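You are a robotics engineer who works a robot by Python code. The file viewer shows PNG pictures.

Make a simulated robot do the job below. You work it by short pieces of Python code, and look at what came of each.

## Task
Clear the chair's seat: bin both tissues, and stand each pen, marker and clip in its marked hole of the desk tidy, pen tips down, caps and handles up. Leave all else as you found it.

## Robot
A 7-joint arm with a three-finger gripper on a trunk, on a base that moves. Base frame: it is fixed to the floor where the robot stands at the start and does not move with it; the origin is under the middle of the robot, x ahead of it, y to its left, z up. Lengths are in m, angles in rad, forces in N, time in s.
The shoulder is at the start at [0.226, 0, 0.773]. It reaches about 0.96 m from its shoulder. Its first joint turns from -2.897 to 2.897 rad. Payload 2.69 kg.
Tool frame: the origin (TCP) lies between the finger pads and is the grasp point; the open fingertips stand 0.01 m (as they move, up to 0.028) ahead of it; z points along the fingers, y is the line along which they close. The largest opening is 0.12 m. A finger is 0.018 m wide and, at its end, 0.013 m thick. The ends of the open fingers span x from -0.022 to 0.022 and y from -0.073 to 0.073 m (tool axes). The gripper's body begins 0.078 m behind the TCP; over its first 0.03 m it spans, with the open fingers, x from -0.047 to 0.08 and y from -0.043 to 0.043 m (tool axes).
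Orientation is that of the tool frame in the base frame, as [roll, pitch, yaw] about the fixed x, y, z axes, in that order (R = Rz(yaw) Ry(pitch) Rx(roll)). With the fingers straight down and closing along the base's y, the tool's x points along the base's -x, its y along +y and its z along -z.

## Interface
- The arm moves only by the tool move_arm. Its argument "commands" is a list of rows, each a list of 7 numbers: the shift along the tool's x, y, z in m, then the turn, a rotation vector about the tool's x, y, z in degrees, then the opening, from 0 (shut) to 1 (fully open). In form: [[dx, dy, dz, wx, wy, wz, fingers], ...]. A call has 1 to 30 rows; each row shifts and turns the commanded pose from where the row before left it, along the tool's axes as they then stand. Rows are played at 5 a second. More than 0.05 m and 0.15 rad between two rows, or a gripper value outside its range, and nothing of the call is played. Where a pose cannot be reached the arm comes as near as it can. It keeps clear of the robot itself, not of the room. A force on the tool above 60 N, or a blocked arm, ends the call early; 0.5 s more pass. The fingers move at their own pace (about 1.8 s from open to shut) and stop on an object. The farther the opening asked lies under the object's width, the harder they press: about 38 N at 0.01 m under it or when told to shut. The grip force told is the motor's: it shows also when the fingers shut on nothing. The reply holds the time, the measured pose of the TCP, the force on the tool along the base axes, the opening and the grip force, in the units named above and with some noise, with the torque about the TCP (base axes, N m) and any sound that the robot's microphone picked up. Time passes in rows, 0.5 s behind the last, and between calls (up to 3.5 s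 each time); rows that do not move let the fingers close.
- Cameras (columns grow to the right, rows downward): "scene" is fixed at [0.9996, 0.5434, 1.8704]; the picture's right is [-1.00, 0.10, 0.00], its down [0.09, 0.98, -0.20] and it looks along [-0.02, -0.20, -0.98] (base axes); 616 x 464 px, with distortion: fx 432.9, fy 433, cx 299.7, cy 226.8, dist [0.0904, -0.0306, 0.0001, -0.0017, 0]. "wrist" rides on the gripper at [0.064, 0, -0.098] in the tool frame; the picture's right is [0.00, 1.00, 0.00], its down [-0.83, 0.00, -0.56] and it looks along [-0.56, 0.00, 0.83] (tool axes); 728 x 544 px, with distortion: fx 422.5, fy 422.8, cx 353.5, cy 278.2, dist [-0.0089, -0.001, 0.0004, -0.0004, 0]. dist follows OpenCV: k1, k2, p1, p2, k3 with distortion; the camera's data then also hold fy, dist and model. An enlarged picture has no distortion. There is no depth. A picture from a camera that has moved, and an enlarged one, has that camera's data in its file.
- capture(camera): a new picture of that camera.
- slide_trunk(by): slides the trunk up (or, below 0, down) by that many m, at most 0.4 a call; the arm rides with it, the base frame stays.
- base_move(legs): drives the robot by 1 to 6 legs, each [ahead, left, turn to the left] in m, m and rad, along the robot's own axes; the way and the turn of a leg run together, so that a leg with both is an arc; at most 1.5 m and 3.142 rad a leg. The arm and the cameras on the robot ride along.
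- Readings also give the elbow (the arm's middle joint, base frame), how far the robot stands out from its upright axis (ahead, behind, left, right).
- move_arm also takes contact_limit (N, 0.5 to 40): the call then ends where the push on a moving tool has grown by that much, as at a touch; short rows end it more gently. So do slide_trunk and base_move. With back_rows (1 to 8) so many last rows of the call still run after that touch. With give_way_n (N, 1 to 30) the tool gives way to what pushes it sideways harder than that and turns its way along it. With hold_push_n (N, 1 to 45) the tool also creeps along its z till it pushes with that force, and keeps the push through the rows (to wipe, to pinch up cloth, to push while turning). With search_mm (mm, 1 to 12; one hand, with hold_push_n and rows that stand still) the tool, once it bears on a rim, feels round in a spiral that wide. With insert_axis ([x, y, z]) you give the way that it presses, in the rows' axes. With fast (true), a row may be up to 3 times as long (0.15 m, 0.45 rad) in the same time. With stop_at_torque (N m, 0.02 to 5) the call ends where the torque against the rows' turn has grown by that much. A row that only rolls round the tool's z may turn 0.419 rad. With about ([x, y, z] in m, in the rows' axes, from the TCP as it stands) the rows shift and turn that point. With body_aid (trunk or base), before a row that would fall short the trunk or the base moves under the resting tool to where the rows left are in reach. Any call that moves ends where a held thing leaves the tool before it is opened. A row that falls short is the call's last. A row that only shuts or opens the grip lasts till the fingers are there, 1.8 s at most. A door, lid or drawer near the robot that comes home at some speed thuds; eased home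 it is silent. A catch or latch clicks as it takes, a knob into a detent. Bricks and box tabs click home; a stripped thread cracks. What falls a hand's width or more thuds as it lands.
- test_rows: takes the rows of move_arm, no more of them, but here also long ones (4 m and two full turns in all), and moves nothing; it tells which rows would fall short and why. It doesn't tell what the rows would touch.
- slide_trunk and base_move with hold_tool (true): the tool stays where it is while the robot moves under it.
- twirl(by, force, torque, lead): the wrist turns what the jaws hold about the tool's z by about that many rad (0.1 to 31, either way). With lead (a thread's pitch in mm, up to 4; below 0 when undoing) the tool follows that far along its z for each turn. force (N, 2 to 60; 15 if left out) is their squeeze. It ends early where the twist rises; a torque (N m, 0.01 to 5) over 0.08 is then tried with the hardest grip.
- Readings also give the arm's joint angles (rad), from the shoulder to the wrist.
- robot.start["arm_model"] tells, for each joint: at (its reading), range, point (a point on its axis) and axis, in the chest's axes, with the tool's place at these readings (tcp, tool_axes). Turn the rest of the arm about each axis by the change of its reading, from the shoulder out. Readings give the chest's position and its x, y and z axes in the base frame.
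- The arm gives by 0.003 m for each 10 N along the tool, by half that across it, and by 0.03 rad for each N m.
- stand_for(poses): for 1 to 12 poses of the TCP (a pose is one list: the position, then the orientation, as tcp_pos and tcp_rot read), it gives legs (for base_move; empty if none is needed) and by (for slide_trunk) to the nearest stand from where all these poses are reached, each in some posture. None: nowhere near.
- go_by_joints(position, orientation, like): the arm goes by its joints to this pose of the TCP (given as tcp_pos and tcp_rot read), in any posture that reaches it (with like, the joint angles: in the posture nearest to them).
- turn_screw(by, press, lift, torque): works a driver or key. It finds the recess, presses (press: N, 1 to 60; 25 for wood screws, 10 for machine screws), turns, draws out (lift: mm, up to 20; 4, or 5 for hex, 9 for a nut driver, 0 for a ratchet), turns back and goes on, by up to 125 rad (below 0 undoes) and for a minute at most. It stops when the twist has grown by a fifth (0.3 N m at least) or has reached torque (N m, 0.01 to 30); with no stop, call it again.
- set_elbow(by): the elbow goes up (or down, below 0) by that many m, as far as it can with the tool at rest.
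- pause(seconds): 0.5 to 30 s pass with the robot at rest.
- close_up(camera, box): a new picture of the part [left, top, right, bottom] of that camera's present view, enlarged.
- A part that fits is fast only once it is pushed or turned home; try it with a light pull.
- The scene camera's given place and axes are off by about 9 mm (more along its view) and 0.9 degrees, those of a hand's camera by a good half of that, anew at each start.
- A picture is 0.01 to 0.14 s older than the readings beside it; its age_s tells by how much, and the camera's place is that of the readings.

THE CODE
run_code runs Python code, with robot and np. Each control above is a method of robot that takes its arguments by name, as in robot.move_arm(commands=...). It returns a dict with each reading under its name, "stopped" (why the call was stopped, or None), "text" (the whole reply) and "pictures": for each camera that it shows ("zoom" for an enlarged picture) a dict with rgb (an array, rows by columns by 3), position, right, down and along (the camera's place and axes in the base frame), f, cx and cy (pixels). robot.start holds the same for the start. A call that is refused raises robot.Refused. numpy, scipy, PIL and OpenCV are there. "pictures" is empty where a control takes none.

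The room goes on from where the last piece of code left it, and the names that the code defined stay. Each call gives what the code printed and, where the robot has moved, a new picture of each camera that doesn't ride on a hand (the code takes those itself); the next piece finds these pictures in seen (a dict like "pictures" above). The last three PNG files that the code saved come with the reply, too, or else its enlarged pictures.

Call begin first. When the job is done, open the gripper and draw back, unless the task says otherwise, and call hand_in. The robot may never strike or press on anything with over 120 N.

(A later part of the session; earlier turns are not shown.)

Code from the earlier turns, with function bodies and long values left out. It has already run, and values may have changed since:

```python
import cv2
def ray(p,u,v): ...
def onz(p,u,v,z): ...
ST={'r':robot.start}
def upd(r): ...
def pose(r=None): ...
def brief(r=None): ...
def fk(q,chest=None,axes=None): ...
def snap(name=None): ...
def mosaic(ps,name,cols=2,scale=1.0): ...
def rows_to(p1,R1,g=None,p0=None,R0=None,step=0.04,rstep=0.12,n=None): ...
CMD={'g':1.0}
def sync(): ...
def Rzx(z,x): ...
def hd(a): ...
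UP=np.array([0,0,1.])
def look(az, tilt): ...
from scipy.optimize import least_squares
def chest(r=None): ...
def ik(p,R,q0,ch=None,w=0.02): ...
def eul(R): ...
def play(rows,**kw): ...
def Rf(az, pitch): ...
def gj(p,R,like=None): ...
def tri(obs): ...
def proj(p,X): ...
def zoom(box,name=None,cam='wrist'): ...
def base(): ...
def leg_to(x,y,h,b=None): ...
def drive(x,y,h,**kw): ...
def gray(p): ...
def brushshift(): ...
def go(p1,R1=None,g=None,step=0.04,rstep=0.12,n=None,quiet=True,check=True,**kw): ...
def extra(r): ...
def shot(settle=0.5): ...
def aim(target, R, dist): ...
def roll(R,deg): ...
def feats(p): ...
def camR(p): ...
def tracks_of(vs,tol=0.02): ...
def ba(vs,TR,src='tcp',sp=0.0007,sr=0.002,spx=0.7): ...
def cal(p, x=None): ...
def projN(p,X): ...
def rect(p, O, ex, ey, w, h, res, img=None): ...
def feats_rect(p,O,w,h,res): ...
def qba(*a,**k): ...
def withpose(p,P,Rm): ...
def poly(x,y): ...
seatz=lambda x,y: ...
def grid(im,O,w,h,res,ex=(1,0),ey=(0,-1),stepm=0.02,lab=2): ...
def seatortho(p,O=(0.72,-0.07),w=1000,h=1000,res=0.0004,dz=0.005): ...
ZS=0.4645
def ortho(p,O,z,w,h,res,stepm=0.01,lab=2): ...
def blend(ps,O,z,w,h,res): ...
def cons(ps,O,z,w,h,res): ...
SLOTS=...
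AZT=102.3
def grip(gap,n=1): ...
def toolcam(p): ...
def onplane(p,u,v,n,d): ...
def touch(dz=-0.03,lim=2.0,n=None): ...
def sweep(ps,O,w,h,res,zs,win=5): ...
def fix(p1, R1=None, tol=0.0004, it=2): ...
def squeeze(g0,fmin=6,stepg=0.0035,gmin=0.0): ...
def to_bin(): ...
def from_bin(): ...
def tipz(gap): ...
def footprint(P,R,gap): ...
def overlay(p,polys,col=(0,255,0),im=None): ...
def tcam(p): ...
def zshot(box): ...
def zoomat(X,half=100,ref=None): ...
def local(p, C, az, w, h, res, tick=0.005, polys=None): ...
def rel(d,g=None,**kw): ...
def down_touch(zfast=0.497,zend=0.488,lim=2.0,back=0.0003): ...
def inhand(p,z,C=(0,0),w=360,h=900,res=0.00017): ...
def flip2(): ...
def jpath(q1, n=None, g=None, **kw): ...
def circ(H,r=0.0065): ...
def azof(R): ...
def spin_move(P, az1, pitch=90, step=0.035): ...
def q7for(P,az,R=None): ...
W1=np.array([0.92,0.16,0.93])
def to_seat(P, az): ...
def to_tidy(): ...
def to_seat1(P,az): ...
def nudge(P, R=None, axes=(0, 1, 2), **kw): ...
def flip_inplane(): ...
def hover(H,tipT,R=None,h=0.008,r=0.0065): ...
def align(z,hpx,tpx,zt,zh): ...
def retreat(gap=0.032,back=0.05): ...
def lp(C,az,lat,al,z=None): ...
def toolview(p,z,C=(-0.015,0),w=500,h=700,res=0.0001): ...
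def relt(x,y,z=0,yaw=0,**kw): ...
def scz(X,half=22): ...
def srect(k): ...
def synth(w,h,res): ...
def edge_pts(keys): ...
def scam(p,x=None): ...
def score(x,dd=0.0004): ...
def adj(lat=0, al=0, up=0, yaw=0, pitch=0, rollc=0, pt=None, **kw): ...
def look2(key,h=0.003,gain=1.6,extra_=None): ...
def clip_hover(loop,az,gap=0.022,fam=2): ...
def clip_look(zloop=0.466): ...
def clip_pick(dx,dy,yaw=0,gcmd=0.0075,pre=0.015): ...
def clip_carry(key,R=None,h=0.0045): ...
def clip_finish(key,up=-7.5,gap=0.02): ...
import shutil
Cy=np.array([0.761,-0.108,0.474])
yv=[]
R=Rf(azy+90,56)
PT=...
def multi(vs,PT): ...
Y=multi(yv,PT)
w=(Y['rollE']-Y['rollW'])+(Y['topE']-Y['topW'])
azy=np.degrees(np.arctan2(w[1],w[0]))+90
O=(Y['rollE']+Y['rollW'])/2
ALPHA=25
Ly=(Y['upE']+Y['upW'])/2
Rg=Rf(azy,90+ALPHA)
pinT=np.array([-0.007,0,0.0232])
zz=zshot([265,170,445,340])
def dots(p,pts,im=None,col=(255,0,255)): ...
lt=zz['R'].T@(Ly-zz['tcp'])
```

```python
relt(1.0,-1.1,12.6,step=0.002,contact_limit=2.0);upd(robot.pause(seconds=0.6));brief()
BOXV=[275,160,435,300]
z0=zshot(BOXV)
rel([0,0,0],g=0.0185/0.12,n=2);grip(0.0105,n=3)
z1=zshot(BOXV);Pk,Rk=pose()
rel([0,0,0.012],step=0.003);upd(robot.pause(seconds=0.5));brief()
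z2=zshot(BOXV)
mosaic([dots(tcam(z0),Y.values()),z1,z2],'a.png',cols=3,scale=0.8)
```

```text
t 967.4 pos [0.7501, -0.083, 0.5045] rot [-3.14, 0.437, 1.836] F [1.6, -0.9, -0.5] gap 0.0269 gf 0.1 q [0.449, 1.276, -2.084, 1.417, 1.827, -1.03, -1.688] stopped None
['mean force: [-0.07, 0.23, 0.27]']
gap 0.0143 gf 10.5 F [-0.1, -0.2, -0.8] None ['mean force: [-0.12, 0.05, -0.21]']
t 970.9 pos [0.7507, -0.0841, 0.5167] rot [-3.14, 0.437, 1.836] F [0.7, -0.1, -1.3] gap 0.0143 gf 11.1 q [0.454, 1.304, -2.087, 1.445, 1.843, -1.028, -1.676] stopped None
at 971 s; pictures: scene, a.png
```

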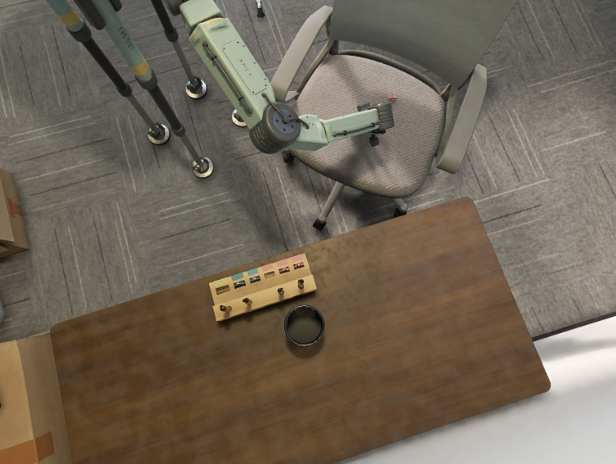

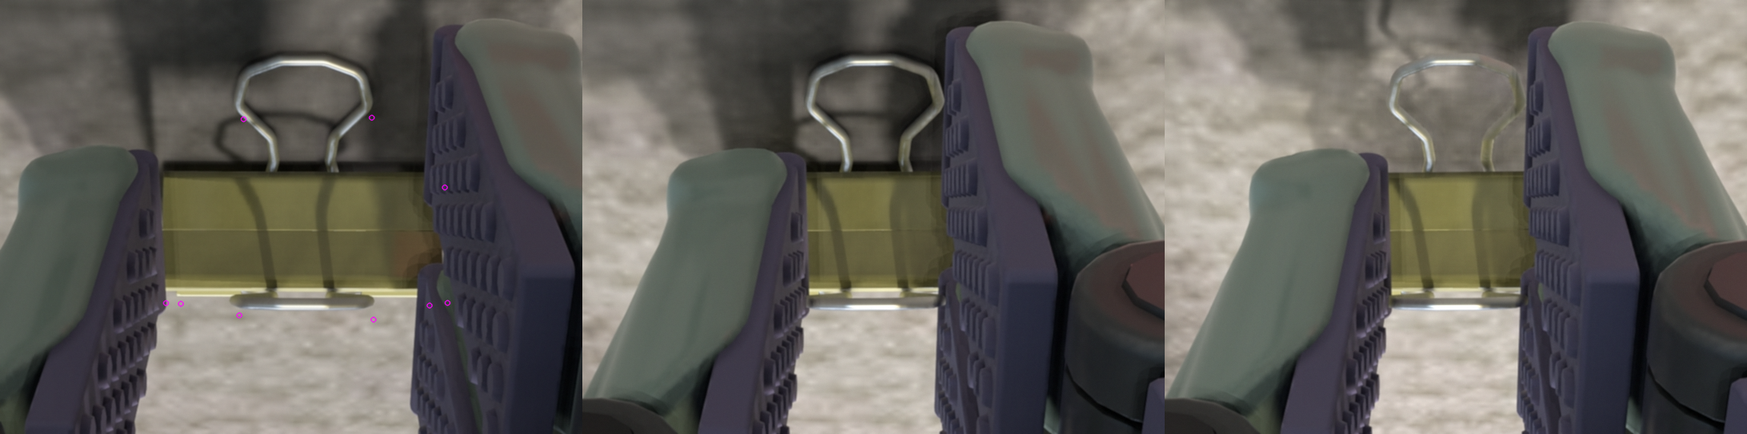

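```python
loopT=onplane(toolcam(z0),302/0.8,299/0.8,[0,0,1],0.0232);print(loopT);loopT[1]=0
def cT(al,h,loop=(24.2,22.5)):
    a=np.radians(ALPHA);d_al=(al-loop[0])/1000;d_h=(h-loop[1])/1000
    return loopT+np.array([d_al*np.cos(a)-d_h*np.sin(a),0,-d_al*np.sin(a)-d_h*np.cos(a)])
TH=17.3
backT=cT(0.4-1.3*np.cos(np.radians(TH)),3.1-1.3*np.sin(np.radians(TH)))   # lowest point of the mouth
topT=cT(18.7,8.8);print(backT,topT)
rel([0,0,0.05],step=0.015)
go([0.76,-0.04,0.68],Rf(azy,90),step=0.03)
CMD['az']=azy;spin_move(W1,135);go([1.05,0.30,0.97],Rf(105,40));brief()
RV=Rf(AZT,TH+ALPHA);print(RV@(topT-backT))
Sx=SLOTS['yel']
go(Sx+[0,0,0.10]-hd(AZT)*0.03-RV@backT,RV,step=0.025)
go(Sx+[0,0,0.02]-RV@backT,RV,step=0.012);upd(robot.pause(seconds=0.5))
nudge(Sx+[0,0,0.004]-RV@backT,RV,step=0.004,contact_limit=2.0)
def look3(key,gain=1.0):
    upd(robot.pause(seconds=0.6));print(extra(ST['r']))
    p,R=pose();d=p+R@backT-SLOTS[key];ht=(p+R@topT-SLOTS[key])[2]
    print('model mouth: lat %.1f al %.1f up %.1f; top %.1f'%(d@hd(AZT-90)*1000,d@hd(AZT)*1000,d[2]*1000,ht*1000))
    zC=scz(SLOTS[key]+[0,0,0.01],25);c=scam(zC);c['rgb']=np.clip(c['rgb'].astype(float)*gain,0,255).astype(np.uint8)
    im=local(c,SLOTS[key]+[0,0,ht],AZT,700,544,0.00007,polys=[srect(key)])[0]
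    zB=zshot([275,165,435,325]);a=shot(0)
    mosaic([im,overlay(tcam(zB),[srect(key)]),zC,overlay(tcam(a),[srect(k) for k in SLOTS])],'a.png');return zC,zB
zC,zB=look3('yel')
```

```text
[-0.0061  0.0012  0.0232]
[-0.0204  0.      0.0517] [-0.0053  0.      0.0379]
t 972.1 pos [0.7505, -0.0847, 0.5682] rot [-3.141, 0.435, 1.836] F [0.7, -0.5, 0.4] gap 0.0143 gf 10.8 q [0.499, 1.377, -2.033, 1.559, 1.848, -1.08, -1.607] stopped None
  err [-0.0018 -0.0015  0.0042] [-0.003   0.0022 -0.0036] elbow [1.0296, 0.1204, 0.9455]
t 978.4 pos [1.0497, 0.2991, 0.9732] rot [3.14, -0.871, 1.833] F [0.2, -0.5, -0.1] gap 0.0143 gf 11.6 q [1.812, 1.792, -1.342, 2.34, 1.059, -1.267, -1.848] stopped None
[ 0.     -0.      0.0205]
['mean force: [-0.28, 0.17, 0.16]']
model mouth: lat 2.4 al -2.2 up 4.1; top 24.5
at 985 s; pictures: scene, a.png
```

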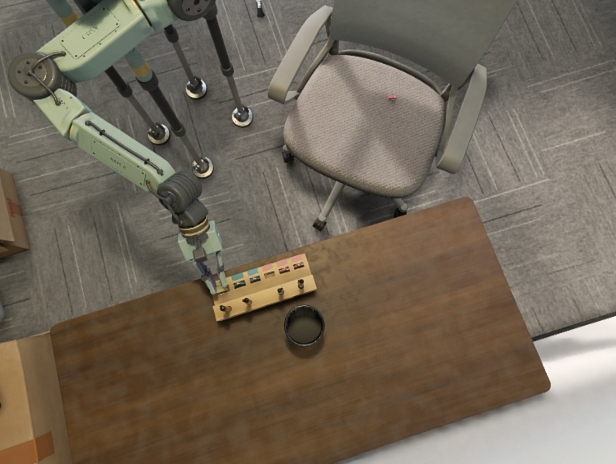

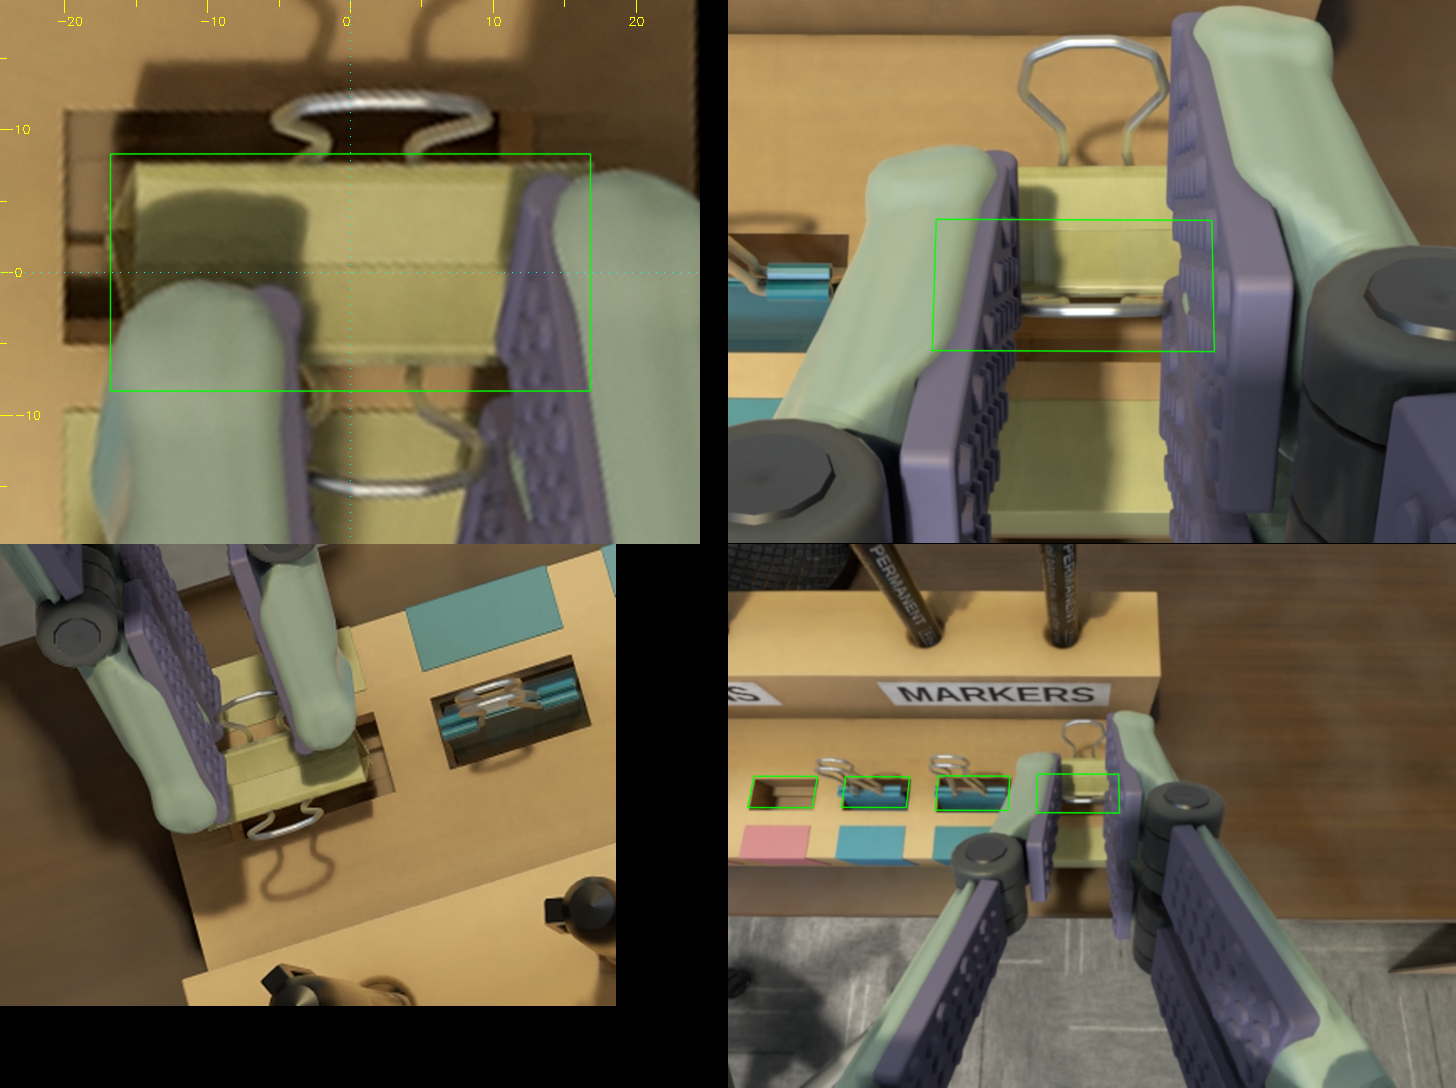

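```python
adj(lat=-1.0,al=-0.25,up=-2,step=0.001,contact_limit=1.6)
adj(up=-12,step=0.001,contact_limit=1.6)
zC,zB=look3('yel')
```

```text
STOPPED stopped in row 5: the force on the tool changed by as much as was asked; the commanded pose now lies on the row's line, as far along as the tool got
t 987.5 pos [1.1877, 0.4254, 0.815] rot [3.135, -0.83, 1.787] F [-1.2, -0.8, -0.3] gap 0.0143 gf 10.5 q [1.95, 1.513, -1.667, 1.977, 0.843, -0.915, -2.211] stopped stopped in row 5: the force on the tool changed by as much as was asked; the commanded pose now lies on the row's line, as far along as the tool got
  err [-0.0012 -0.0027  0.0107] [-0.0018 -0.0011 -0.0047] elbow [1.4856, 0.0088, 0.9992]
["stopped in row 5: the force on the tool changed by as much as was asked; the commanded pose now lies on the row's line, as far along as the tool got"]
['mean force: [-0.66, 0.02, -0.57]']
model mouth: lat -1.1 al -1.6 up -0.4; top 20.1
at 988 s; pictures: scene, a.png
```

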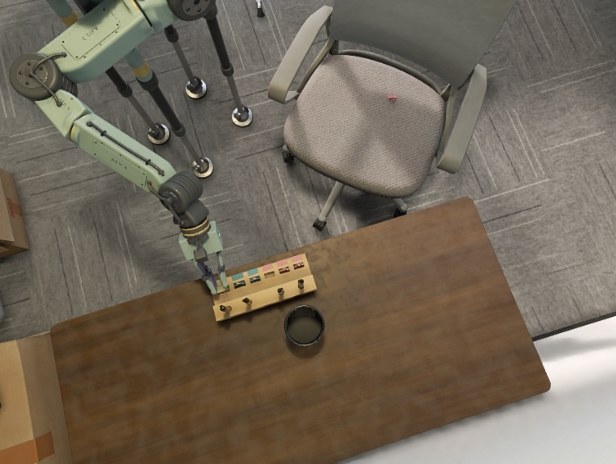

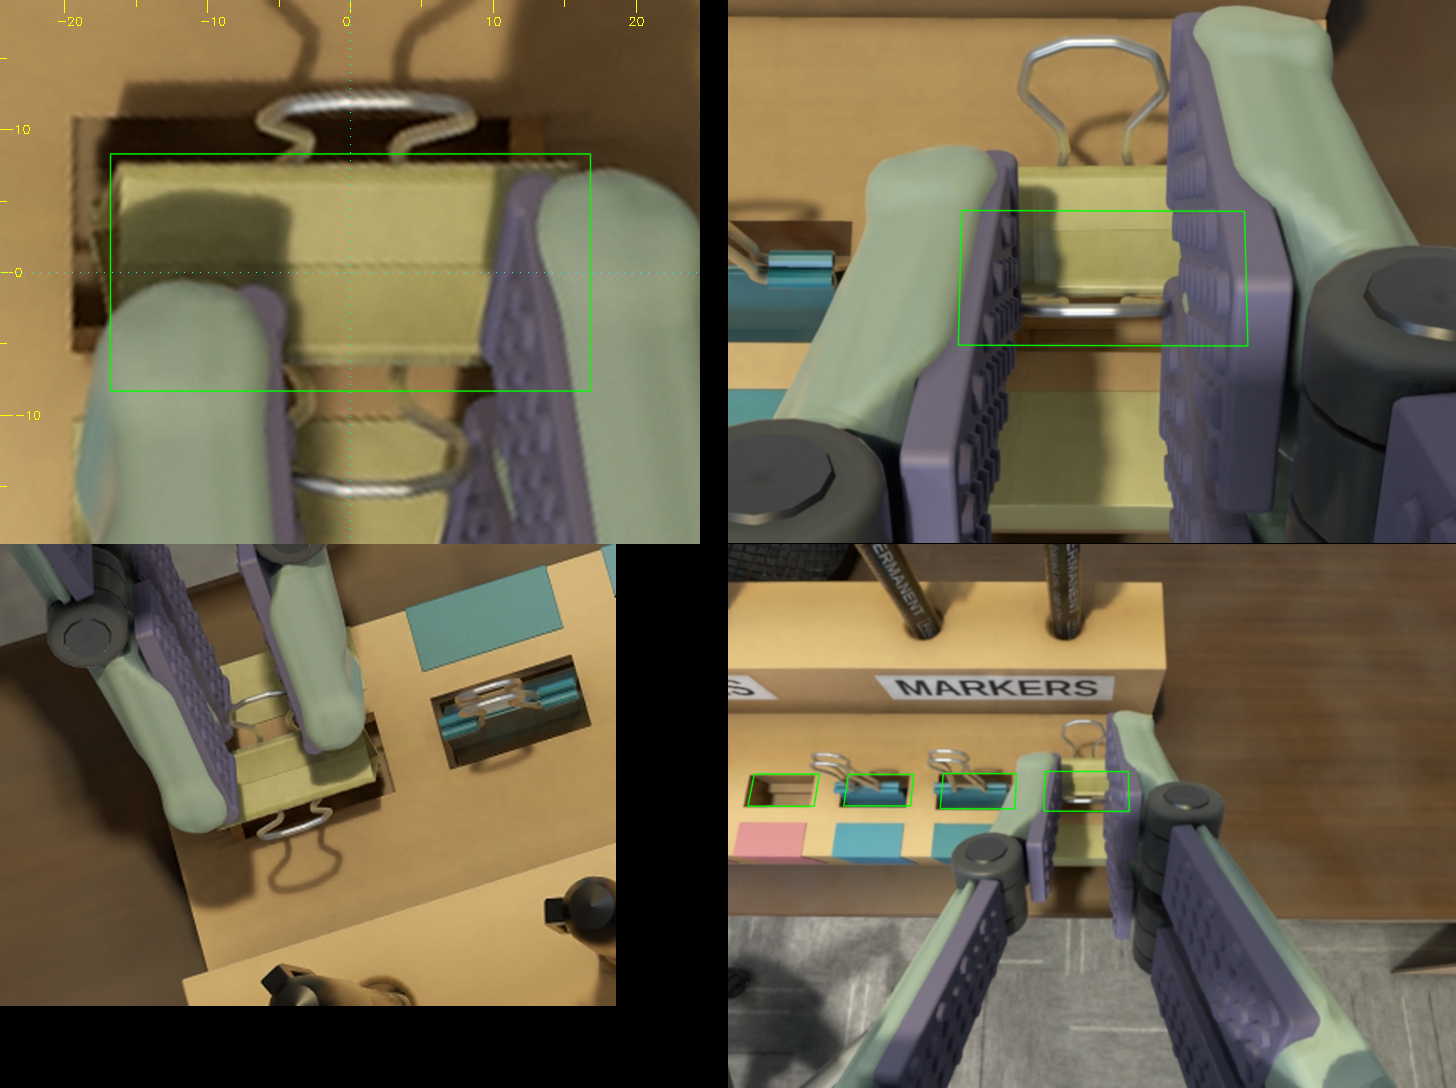

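```python
adj(up=1.2,rollc=1.6,lat=-0.1,pt=topT)
upd(robot.pause(seconds=0.5))
adj(up=-9,step=0.001,contact_limit=1.8)
zC,zB=look3('yel')
```

```text
['mean force: [-0.02, -0.05, -0.14]']
model mouth: lat -1.4 al -0.3 up -8.6; top 11.9
at 992 s; pictures: scene, a.png
```

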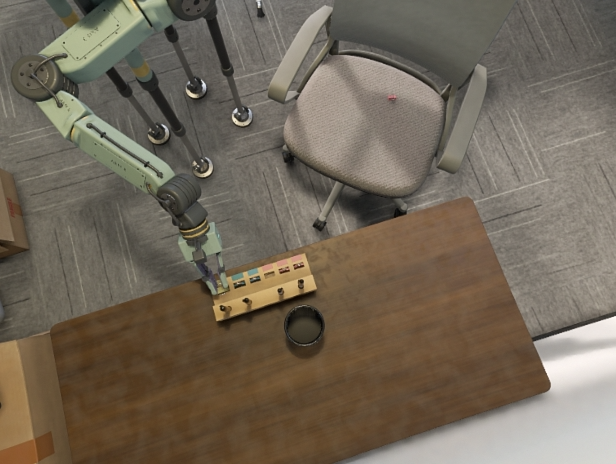

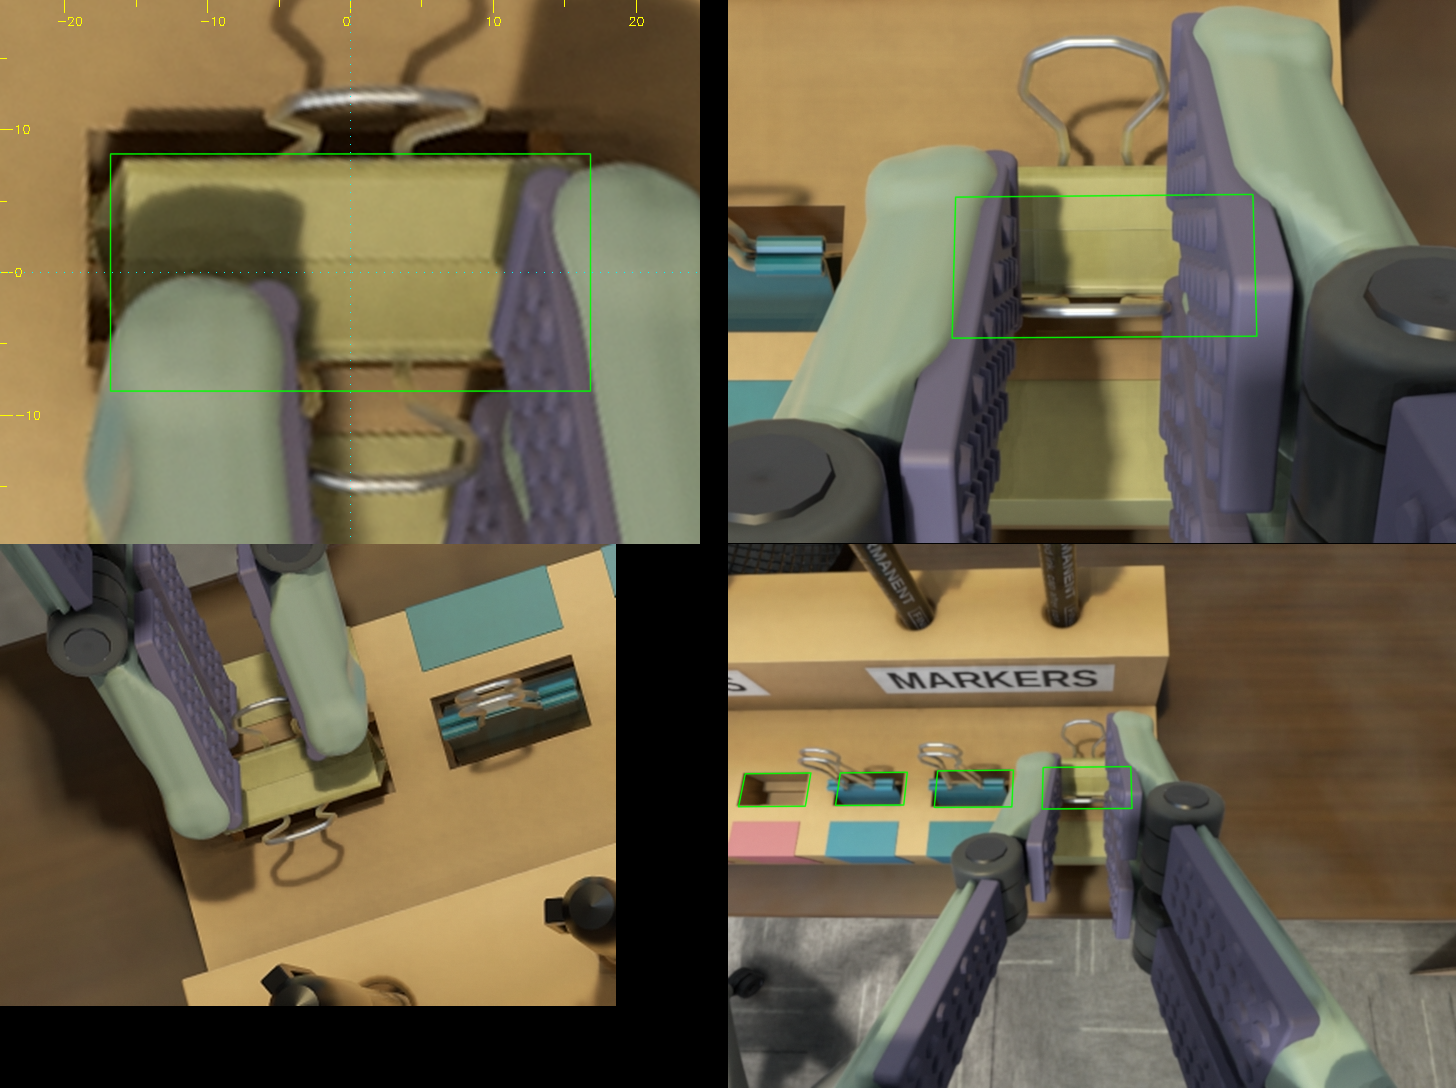

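```python
adj(al=-0.65,lat=-0.2,up=-3,step=0.001,contact_limit=1.8)
adj(up=-6.5,step=0.0007,contact_limit=1.8)
zC,zB=look3('yel')
```

```text
STOPPED stopped in row 7: the force on the tool changed by as much as was asked; the commanded pose now lies on the row's line, as far along as the tool got
t 995.0 pos [1.1898, 0.4269, 0.8011] rot [-3.108, -0.829, 1.758] F [-0.4, 0.9, 0.5] gap 0.0143 gf 10.8 q [1.957, 1.485, -1.682, 1.967, 0.833, -0.888, -2.211] stopped stopped in row 7: the force on the tool changed by as much as was asked; the commanded pose now lies on the row's line, as far along as the tool got
  err [0.0015 0.002  0.0034] [-0.0005 -0.0009  0.0007] elbow [1.4839, 0.0038, 0.9879]
["stopped in row 7: the force on the tool changed by as much as was asked; the commanded pose now lies on the row's line, as far along as the tool got"]
['mean force: [0.29, 0.18, 0.65]']
model mouth: lat -0.2 al -0.7 up -14.4; top 6.1
at 996 s; pictures: scene, a.png
```

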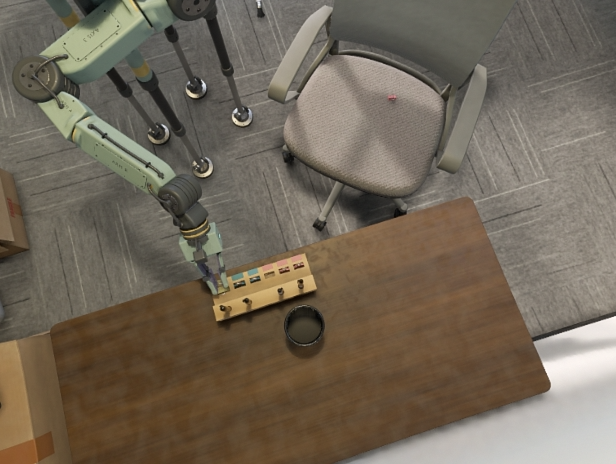

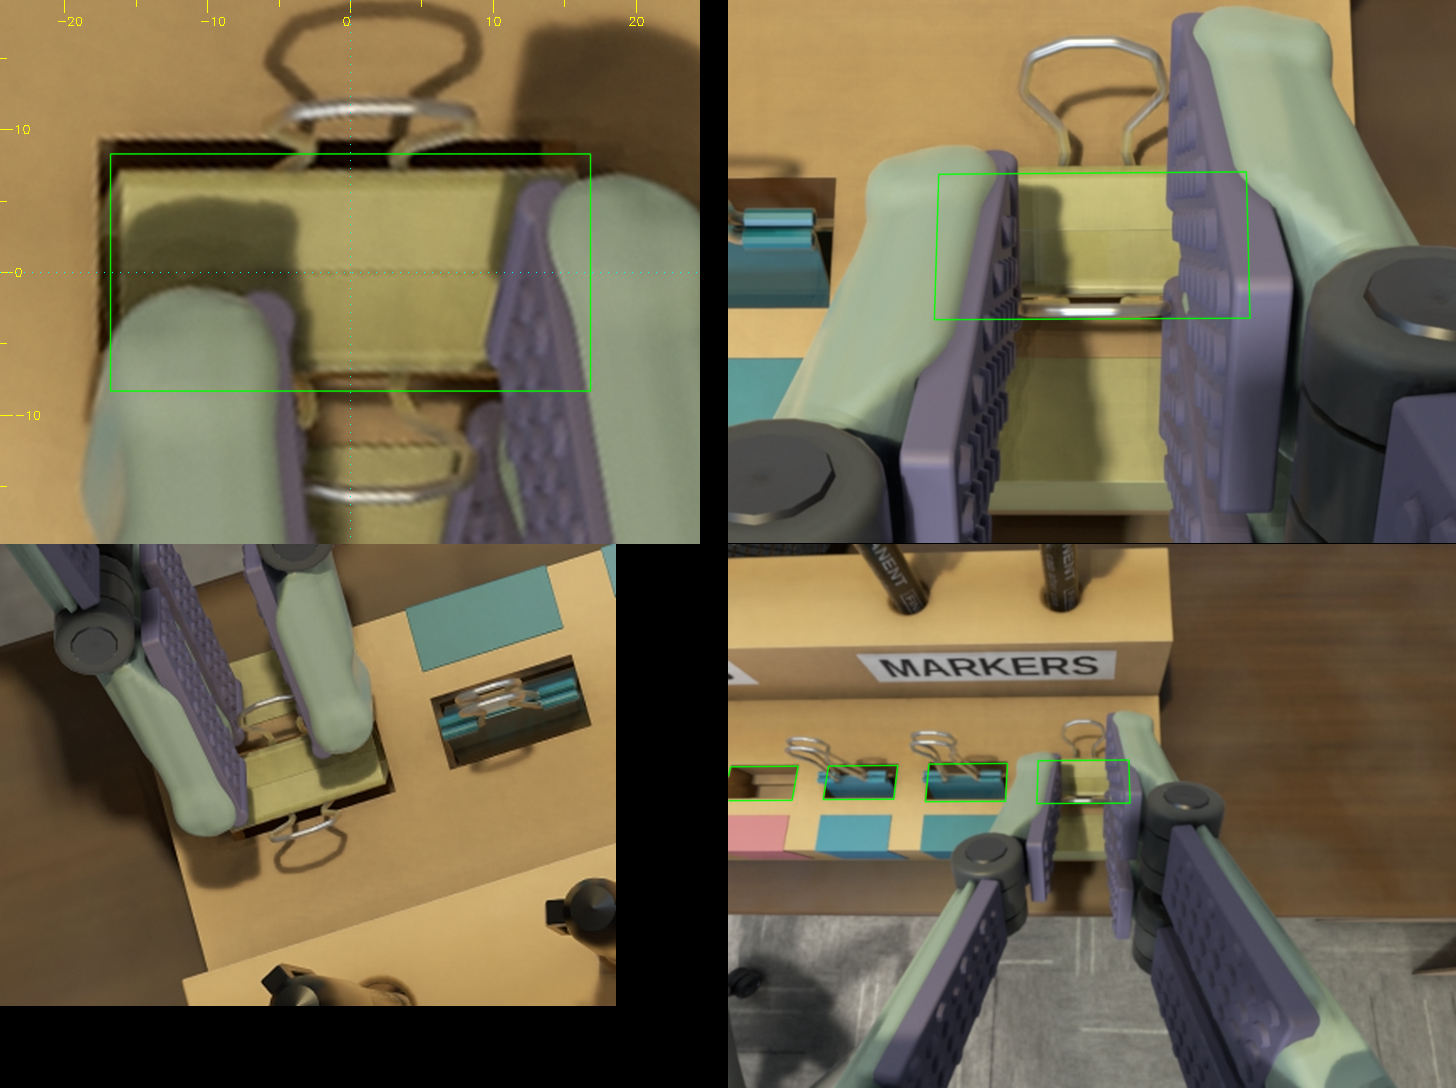

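```python
adj(al=0.25,up=0.3)
zb0=zshot([275,165,435,325])
grip(0.024,n=3);b=shot(0.8);zr=zshot([275,165,435,325])
relt(0,0,-25,step=0.005);rel(-hd(AZT)*0.02+UP*0.03)
grip(0.06)
def inspect(key):
    vs=[]
    for pit,dist in ((0,0.2),(45,0.23)):
        R=Rf(AZT,pit);go(aim(SLOTS[key]+[0,0,0.005],R,dist),R,step=0.02);shot();vs.append(zoomat(SLOTS[key]+[0,0,0.005],60))
    return vs
iv=inspect('yel')
mosaic([zb0,zr]+iv,'a.png')
```

```text
gap 0.0233 gf 0.1 F [-0.2, 0.9, 1.6] None ['mean force: [-0.17, 0.47, 0.82]']
gap 0.0596 gf 0.0 F [0.2, -0.6, -0.7] None ['mean force: [0.14, 0.32, 0.13]']
Traceback (most recent call last):
  File "code113", line 11, in <module>
    iv=inspect('yel')
  File "code113", line 9, in inspect
    R=Rf(AZT,pit);go(aim(SLOTS[key]+[0,0,0.005],R,dist),R,step=0.02);shot();vs.append(zoomat(SLOTS[key]+[0,0,0.005],60))
                  ~~^^^^^^^^^^^^^^^^^^^^^^^^^^^^^^^^^^^^^^^^^^^^^^^^
  File "code20", line 9, in go
    raise RuntimeError(t['text'])
RuntimeError: would fall short: row 5, 6, 7 (row 5: the arm would meet the robot's body; short by 0.005 m and 0.105 rad; another posture of the arm reaches the last pose; with body_aid the robot looks for a place from which the rows are in reach)
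at 1001 s; pictures: scene, 1389_zoom.png, 1393_zoom.png
```

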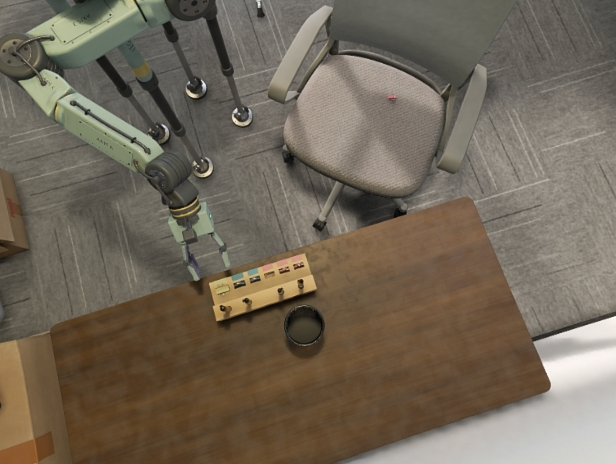

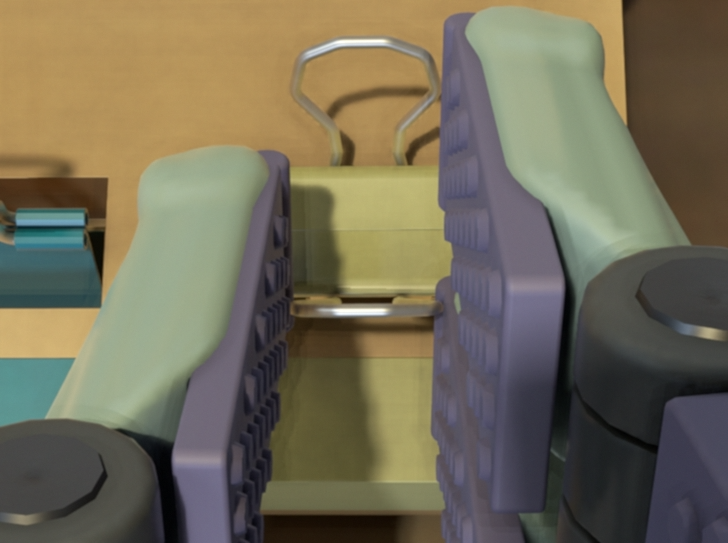

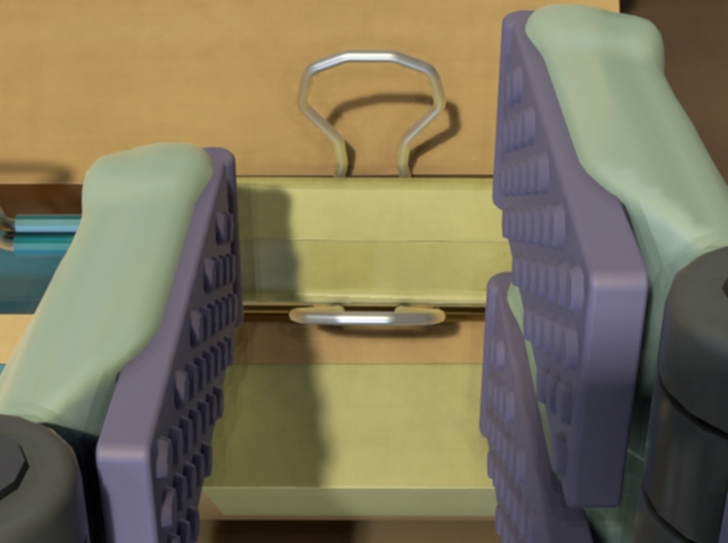

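```python
def inspect(key,views_=((85,2,0.2),(AZT,45,0.23))):
    vs=[]
    for az_,pit,dist in views_:
        R=Rf(az_,pit);go(aim(SLOTS[key]+[0,0,0.005],R,dist),R,step=0.02);shot();vs.append(zoomat(SLOTS[key]+[0,0,0.005],60))
    return vs
iv=inspect('yel',((AZT,45,0.23),(85,12,0.2)))
mosaic(iv,'a.png');brief()
```

```text
t 1004.3 pos [1.1781, 0.3946, 0.8308] rot [3.131, -1.356, 1.498] F [0.2, 0.6, 0.1] gap 0.0596 gf 0.1 q [1.993, 1.208, -1.824, 2.208, -0.201, -1.222, -1.679] stopped None
at 1004 s; pictures: scene, a.png
```

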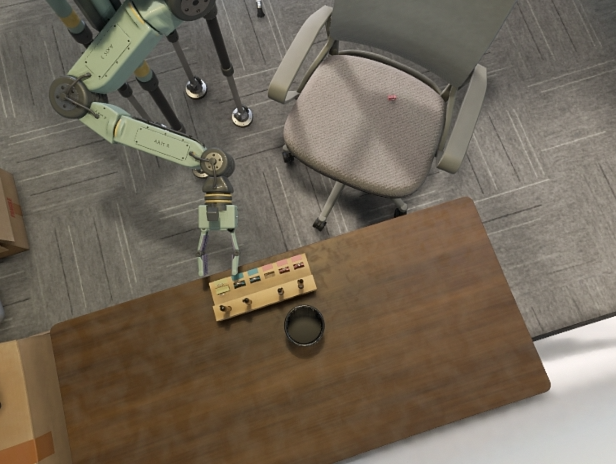

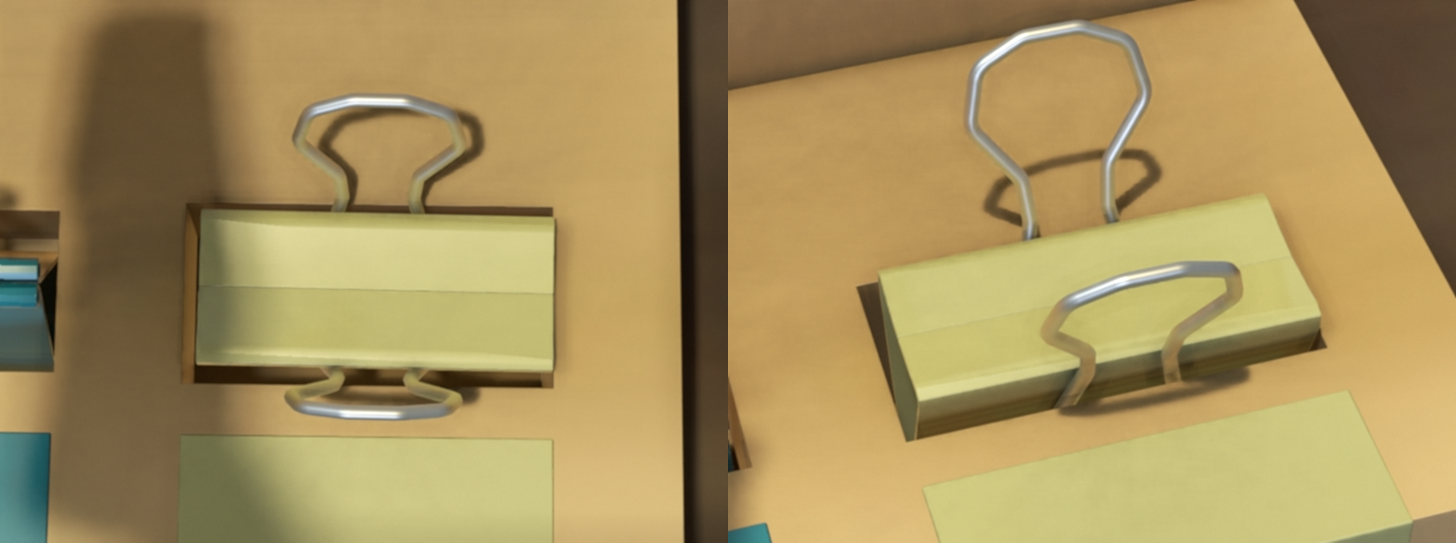

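```python
Z=multi(iv,{'sNL':[(181,383),(179,441)],'sNR':[(553,389),(599,348)],'sFL':[(186,203),(129,286)],'cNL':[(196,361),(188,398)],'cNR':[(553,367),(593,311)],'cFL':[(201,210),(151,271)],'cFR':[(555,217),(537,195)],
 'lNL':[(291,398),(320,332)],'lNR':[(458,401),(507,295)],'lFL':[(298,139),(245,125)],'lFR':[(463,143),(417,93)]})
O=(Z['sNR']+Z['sFL'])/2
for k,v in Z.items(): print(k,np.round([(v-O)@hd(AZT-90)*1000,(v-O)@hd(AZT)*1000,(v-O)[2]*1000],1))
```

```text
rms 0.3545653171199032
sNL [-16.8  -8.3   0.1]
sNR [16.7 -8.4 -0.1]
sFL [-16.7   8.4   0.1]
cNL [-15.4  -6.7   2.7]
cNR [16.6 -6.8  2.6]
cFL [-15.1   7.2   2.5]
cFR [16.9  7.   2. ]
lNL [ -6.5 -11.3  12.2]
lNR [  7.7 -11.3  11.7]
lFL [-6.1 11.5 11.9]
lFR [ 8.1 11.5 11.5]
at 1004 s; pictures: none, as the robot has not moved
```

```python
Cp=np.array([0.6135,-0.175,0.472]);azp=88
rel([0,-0.02,0.04]);grip(0.06)
to_seat([Cp[0]+0.02,Cp[1]+0.05,0.60],azp)
pv=[]
for dx in (0.05,-0.02):
    P=Cp+hd(azp)*dx;go([P[0],P[1],0.53],step=0.01,contact_limit=3);shot();pv.append(zoomat(Cp,70))
go([Cp[0]+0.04,Cp[1]+0.05,0.58],Rf(azp+30,85))
R=Rf(160,30);go(aim(Cp,R,0.22),R,step=0.02);shot();pv.append(zoomat(Cp,50));brief();print(ST['r']['elbow'])
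go([Cp[0]+0.06,Cp[1]+0.06,0.60],Rf(azp+30,85))
mosaic(pv,'a.png')
```

```text
gap 0.0596 gf 0.0 F [-0.7, -0.7, -0.4] None ['mean force: [0.07, 0.22, 0.11]']
q [ 0.1518  1.4003 -1.8758  1.4429  1.4328 -1.2502 -0.8978] az 88
t 1014.9 pos [0.6344, -0.1275, 0.6014] rot [3.138, 0.0, 1.537] F [-0.6, -1.2, 0.8] gap 0.0596 gf 0.0 q [0.162, 1.365, -1.829, 1.45, 1.393, -1.297, -0.899] stopped None
[0.9313, 0.0501, 0.9451]
t 1022.0 pos [0.6132, -0.1977, 0.5339] rot [3.141, 0.0, 1.538] F [1.1, 0.7, 0.9] gap 0.0596 gf 0.1 q [-0.047, 1.253, -1.855, 1.246, 1.344, -1.21, -0.859] stopped None
  err [ 0.0004 -0.0027  0.0039] [-0.     -0.0006  0.0021] elbow [0.8951, -0.0144, 0.9042]
t 1027.0 pos [0.6554, -0.1916, 0.5673] rot [-3.13, -1.047, 2.789] F [0.1, -0.6, -0.3] gap 0.0596 gf 0.2 q [0.002, 1.346, -2.381, 1.88, -0.012, -1.431, -0.892] stopped None
[0.9054, 0.0106, 0.9193]
at 1029 s; pictures: scene, a.png
```

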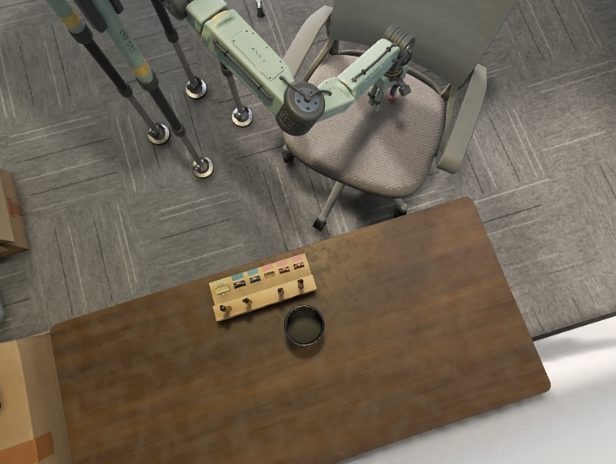

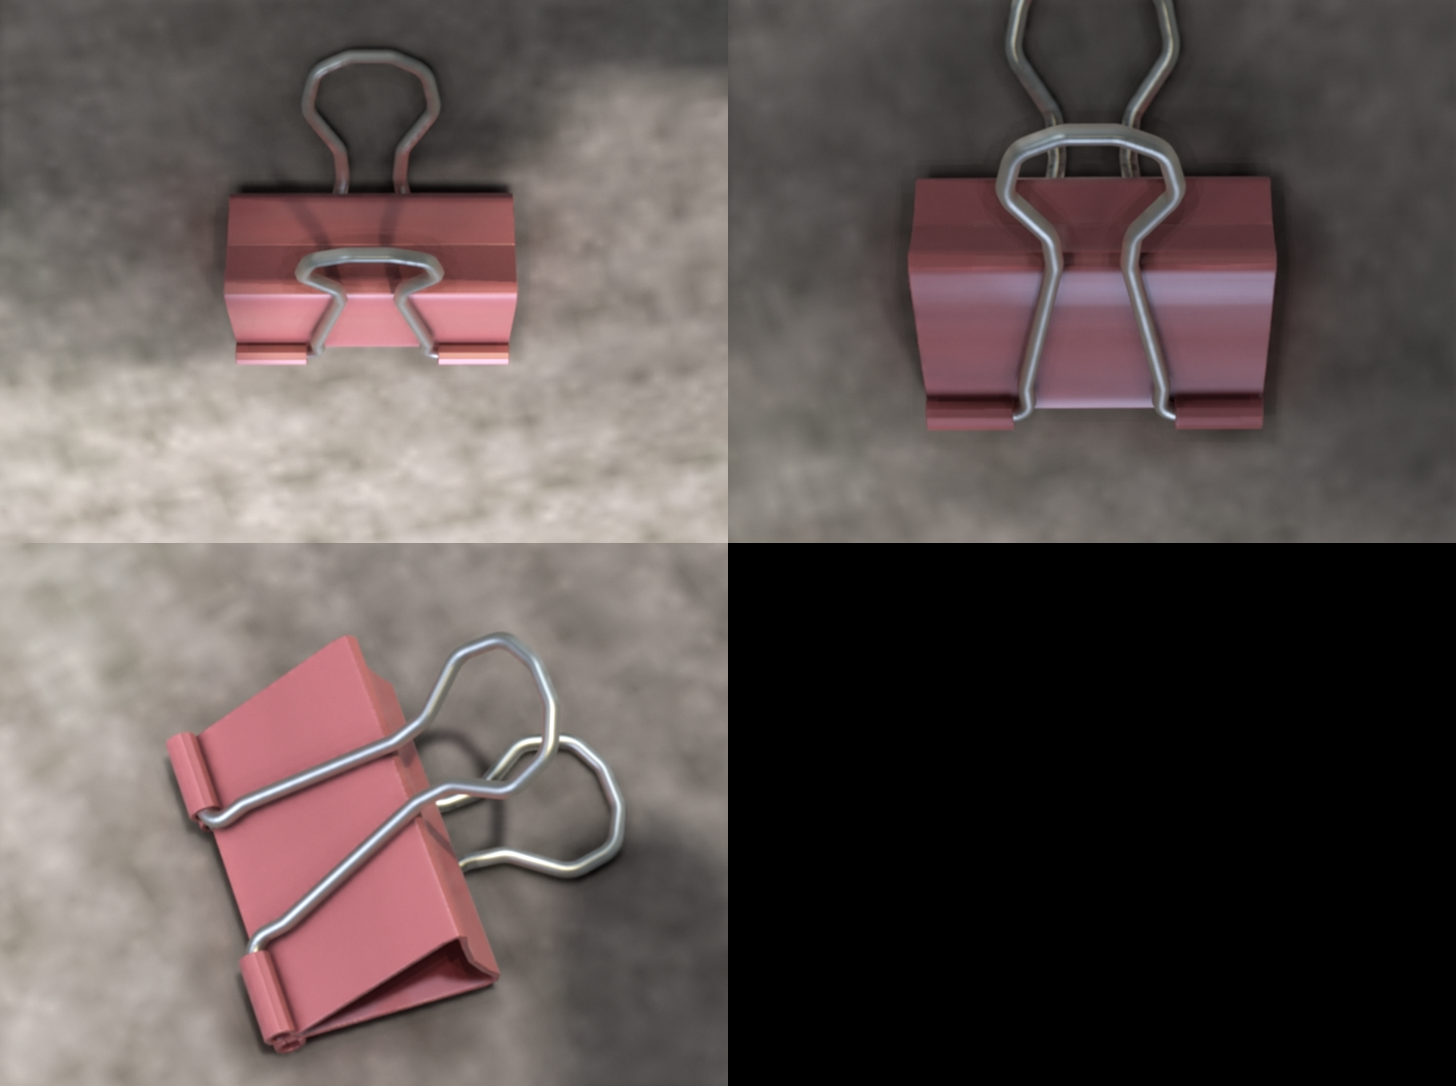

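```python
Y=multi(pv,{'rollE':[(508,354),(534,413),(283,498)],'rollW':[(237,354),(200,414),(181,195)],'topE':[(517,291),(548,267),(462,394)],'topW':[(225,293),(181,268),(349,92)],'botE':[(512,194),(542,178),(498,437)],
'upE':[(436,273),(450,189),(504,246)],'upW':[(303,272),(276,189),(457,117)],'loE':[(433,106),(445,43),(569,326)],'loW':[(309,105),(285,45),(522,205)]})
w=(Y['rollE']-Y['rollW'])+(Y['topE']-Y['topW']);azp=np.degrees(np.arctan2(w[1],w[0]))+90;O=(Y['rollE']+Y['rollW'])/2;print(azp,O)
for k,v in Y.items(): print(k,np.round([(v-O)@hd(azp-90)*1000,(v-O)@hd(azp)*1000,(v[2]-ZS)*1000],1))
ALPHA=22
Ly=(Y['upE']+Y['upW'])/2;Rg=Rf(azp,90+ALPHA);pinT=np.array([-0.0073,0,0.0237])
grip(0.023)
go(Ly-Rg@(pinT+[0,0,0.06]),Rg,step=0.02)
go(Ly-Rg@(pinT+[0,0,0.03]),Rg,step=0.02);upd(robot.pause(seconds=0.5))
nudge(Ly-Rg@(pinT+[0,0,0.012]),Rg,step=0.006,contact_limit=2.0)
a=shot();zz=zshot([275,170,435,320]);brief();print(ST['r']['elbow'])
lt=zz['R'].T@(Ly-zz['tcp']);print('loop in tool',lt)
mosaic([toolview(zz,lt[2],C=(-0.005,0),h=500),dots(tcam(zz),Y.values())],'a.png')
```

```text
rms 0.8028479502735852
88.4375583771117 [ 0.6137 -0.1857  0.4696]
rollE [12.4 -0.   4.9]
rollW [-12.4   0.    5.3]
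topE [12.2 13.  13.5]
topW [-12.4  12.9  13.7]
botE [12.3 16.2  3.4]
upE [ 5.2 18.8 18.9]
upW [-5.6 18.8 18.5]
loE [ 5.3 24.6  2.2]
loW [-5.5 24.5  1.7]
gap 0.0231 gf 0.2 F [-0.8, 0.3, 0.4] None ['mean force: [0.09, 0.0, -0.2]']
t 1031.7 pos [0.6145, -0.1326, 0.5599] rot [3.138, 0.388, 1.547] F [0.8, -1.1, 0.1] gap 0.0231 gf 0.1 q [0.206, 1.141, -1.648, 1.185, 1.578, -1.23, -1.316] stopped None
  err [-0.0005 -0.0038  0.0018] [-0.0041 -0.0032  0.0048] elbow [0.9582, 0.0411, 0.8709]
t 1034.2 pos [0.6151, -0.1476, 0.5139] rot [3.141, 0.385, 1.539] F [0.2, -0.4, 0.7] gap 0.0231 gf 0.0 q [0.15, 1.08, -1.669, 1.093, 1.559, -1.162, -1.349] stopped None
  err [ 0.0009 -0.0033  0.0023] [-0.0011  0.     -0.0001] elbow [0.95, 0.0211, 0.853]
t 1034.7 pos [0.6152, -0.1473, 0.5139] rot [3.141, 0.385, 1.539] F [-0.2, -0.2, 0.5] gap 0.0231 gf 0.1 q [0.15, 1.08, -1.669, 1.094, 1.559, -1.162, -1.349] stopped None
[0.95, 0.0211, 0.853]
loop in tool [-0.0067 -0.0006  0.0358]
at 1035 s; pictures: scene, a.png
```

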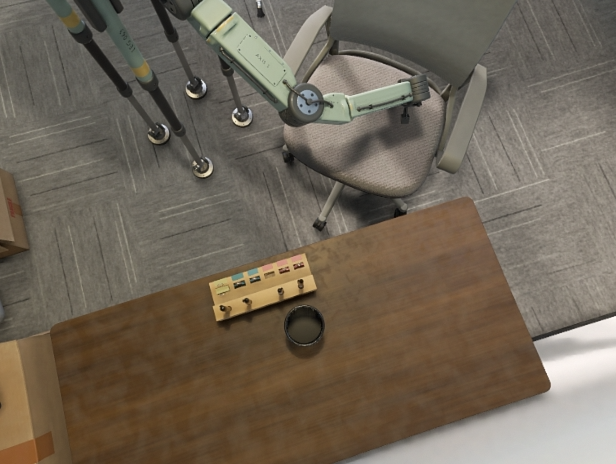

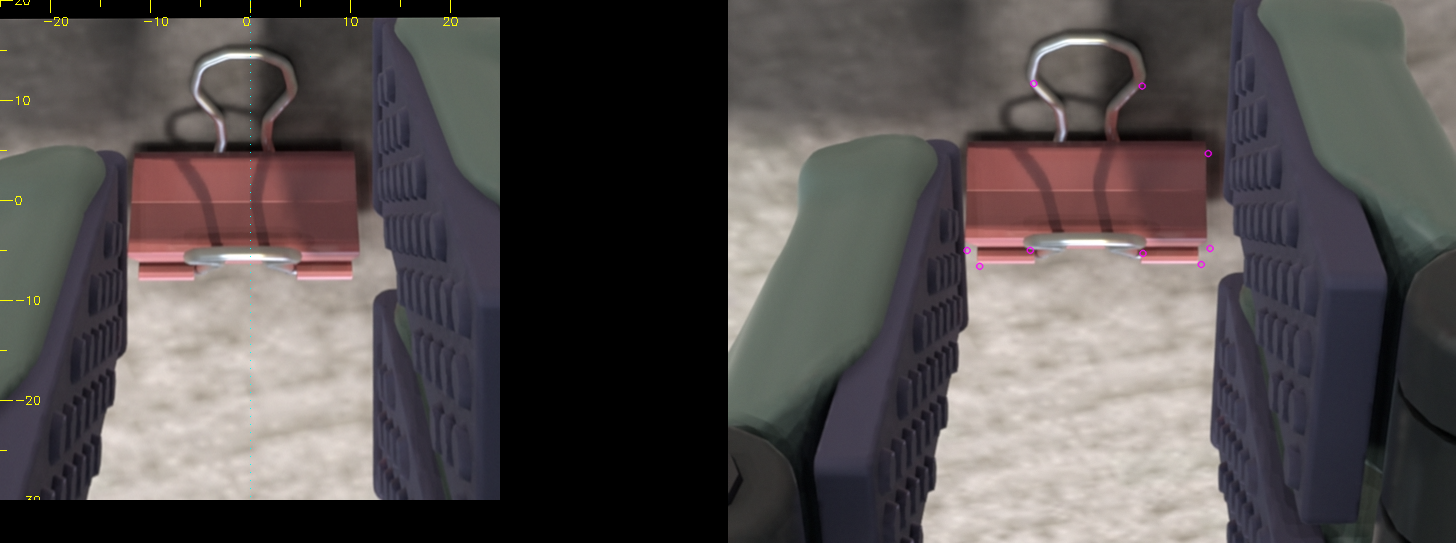

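```python
relt(0.8,-0.7,13.0,step=0.002,contact_limit=2.0);upd(robot.pause(seconds=0.6));brief()
z0=zshot(BOXV)
rel([0,0,0],g=0.0155/0.12,n=2);grip(0.0075,n=3)
z1=zshot(BOXV);Pk,Rk=pose()
rel([0,0,0.012],step=0.003);upd(robot.pause(seconds=0.5));brief()
z2=zshot(BOXV)
mosaic([dots(tcam(z0),Y.values()),z1,z2],'a.png',cols=3,scale=0.8)
```

```text
t 1037.1 pos [0.6134, -0.1509, 0.5003] rot [3.141, 0.384, 1.54] F [-0.5, 0.3, 0.7] gap 0.0231 gf 0.2 q [0.127, 1.059, -1.665, 1.054, 1.552, -1.147, -1.367] stopped None
['mean force: [-0.05, 0.32, -0.31]']
gap 0.0114 gf 10.0 F [-0.8, -0.7, -0.5] None ['mean force: [-0.08, 0.32, 0.18]']
t 1040.8 pos [0.6131, -0.1502, 0.5121] rot [-3.141, 0.387, 1.538] F [-0.1, 0.0, 0.2] gap 0.0114 gf 10.5 q [0.14, 1.086, -1.679, 1.089, 1.569, -1.152, -1.344] stopped None
at 1041 s; pictures: scene, a.png
```

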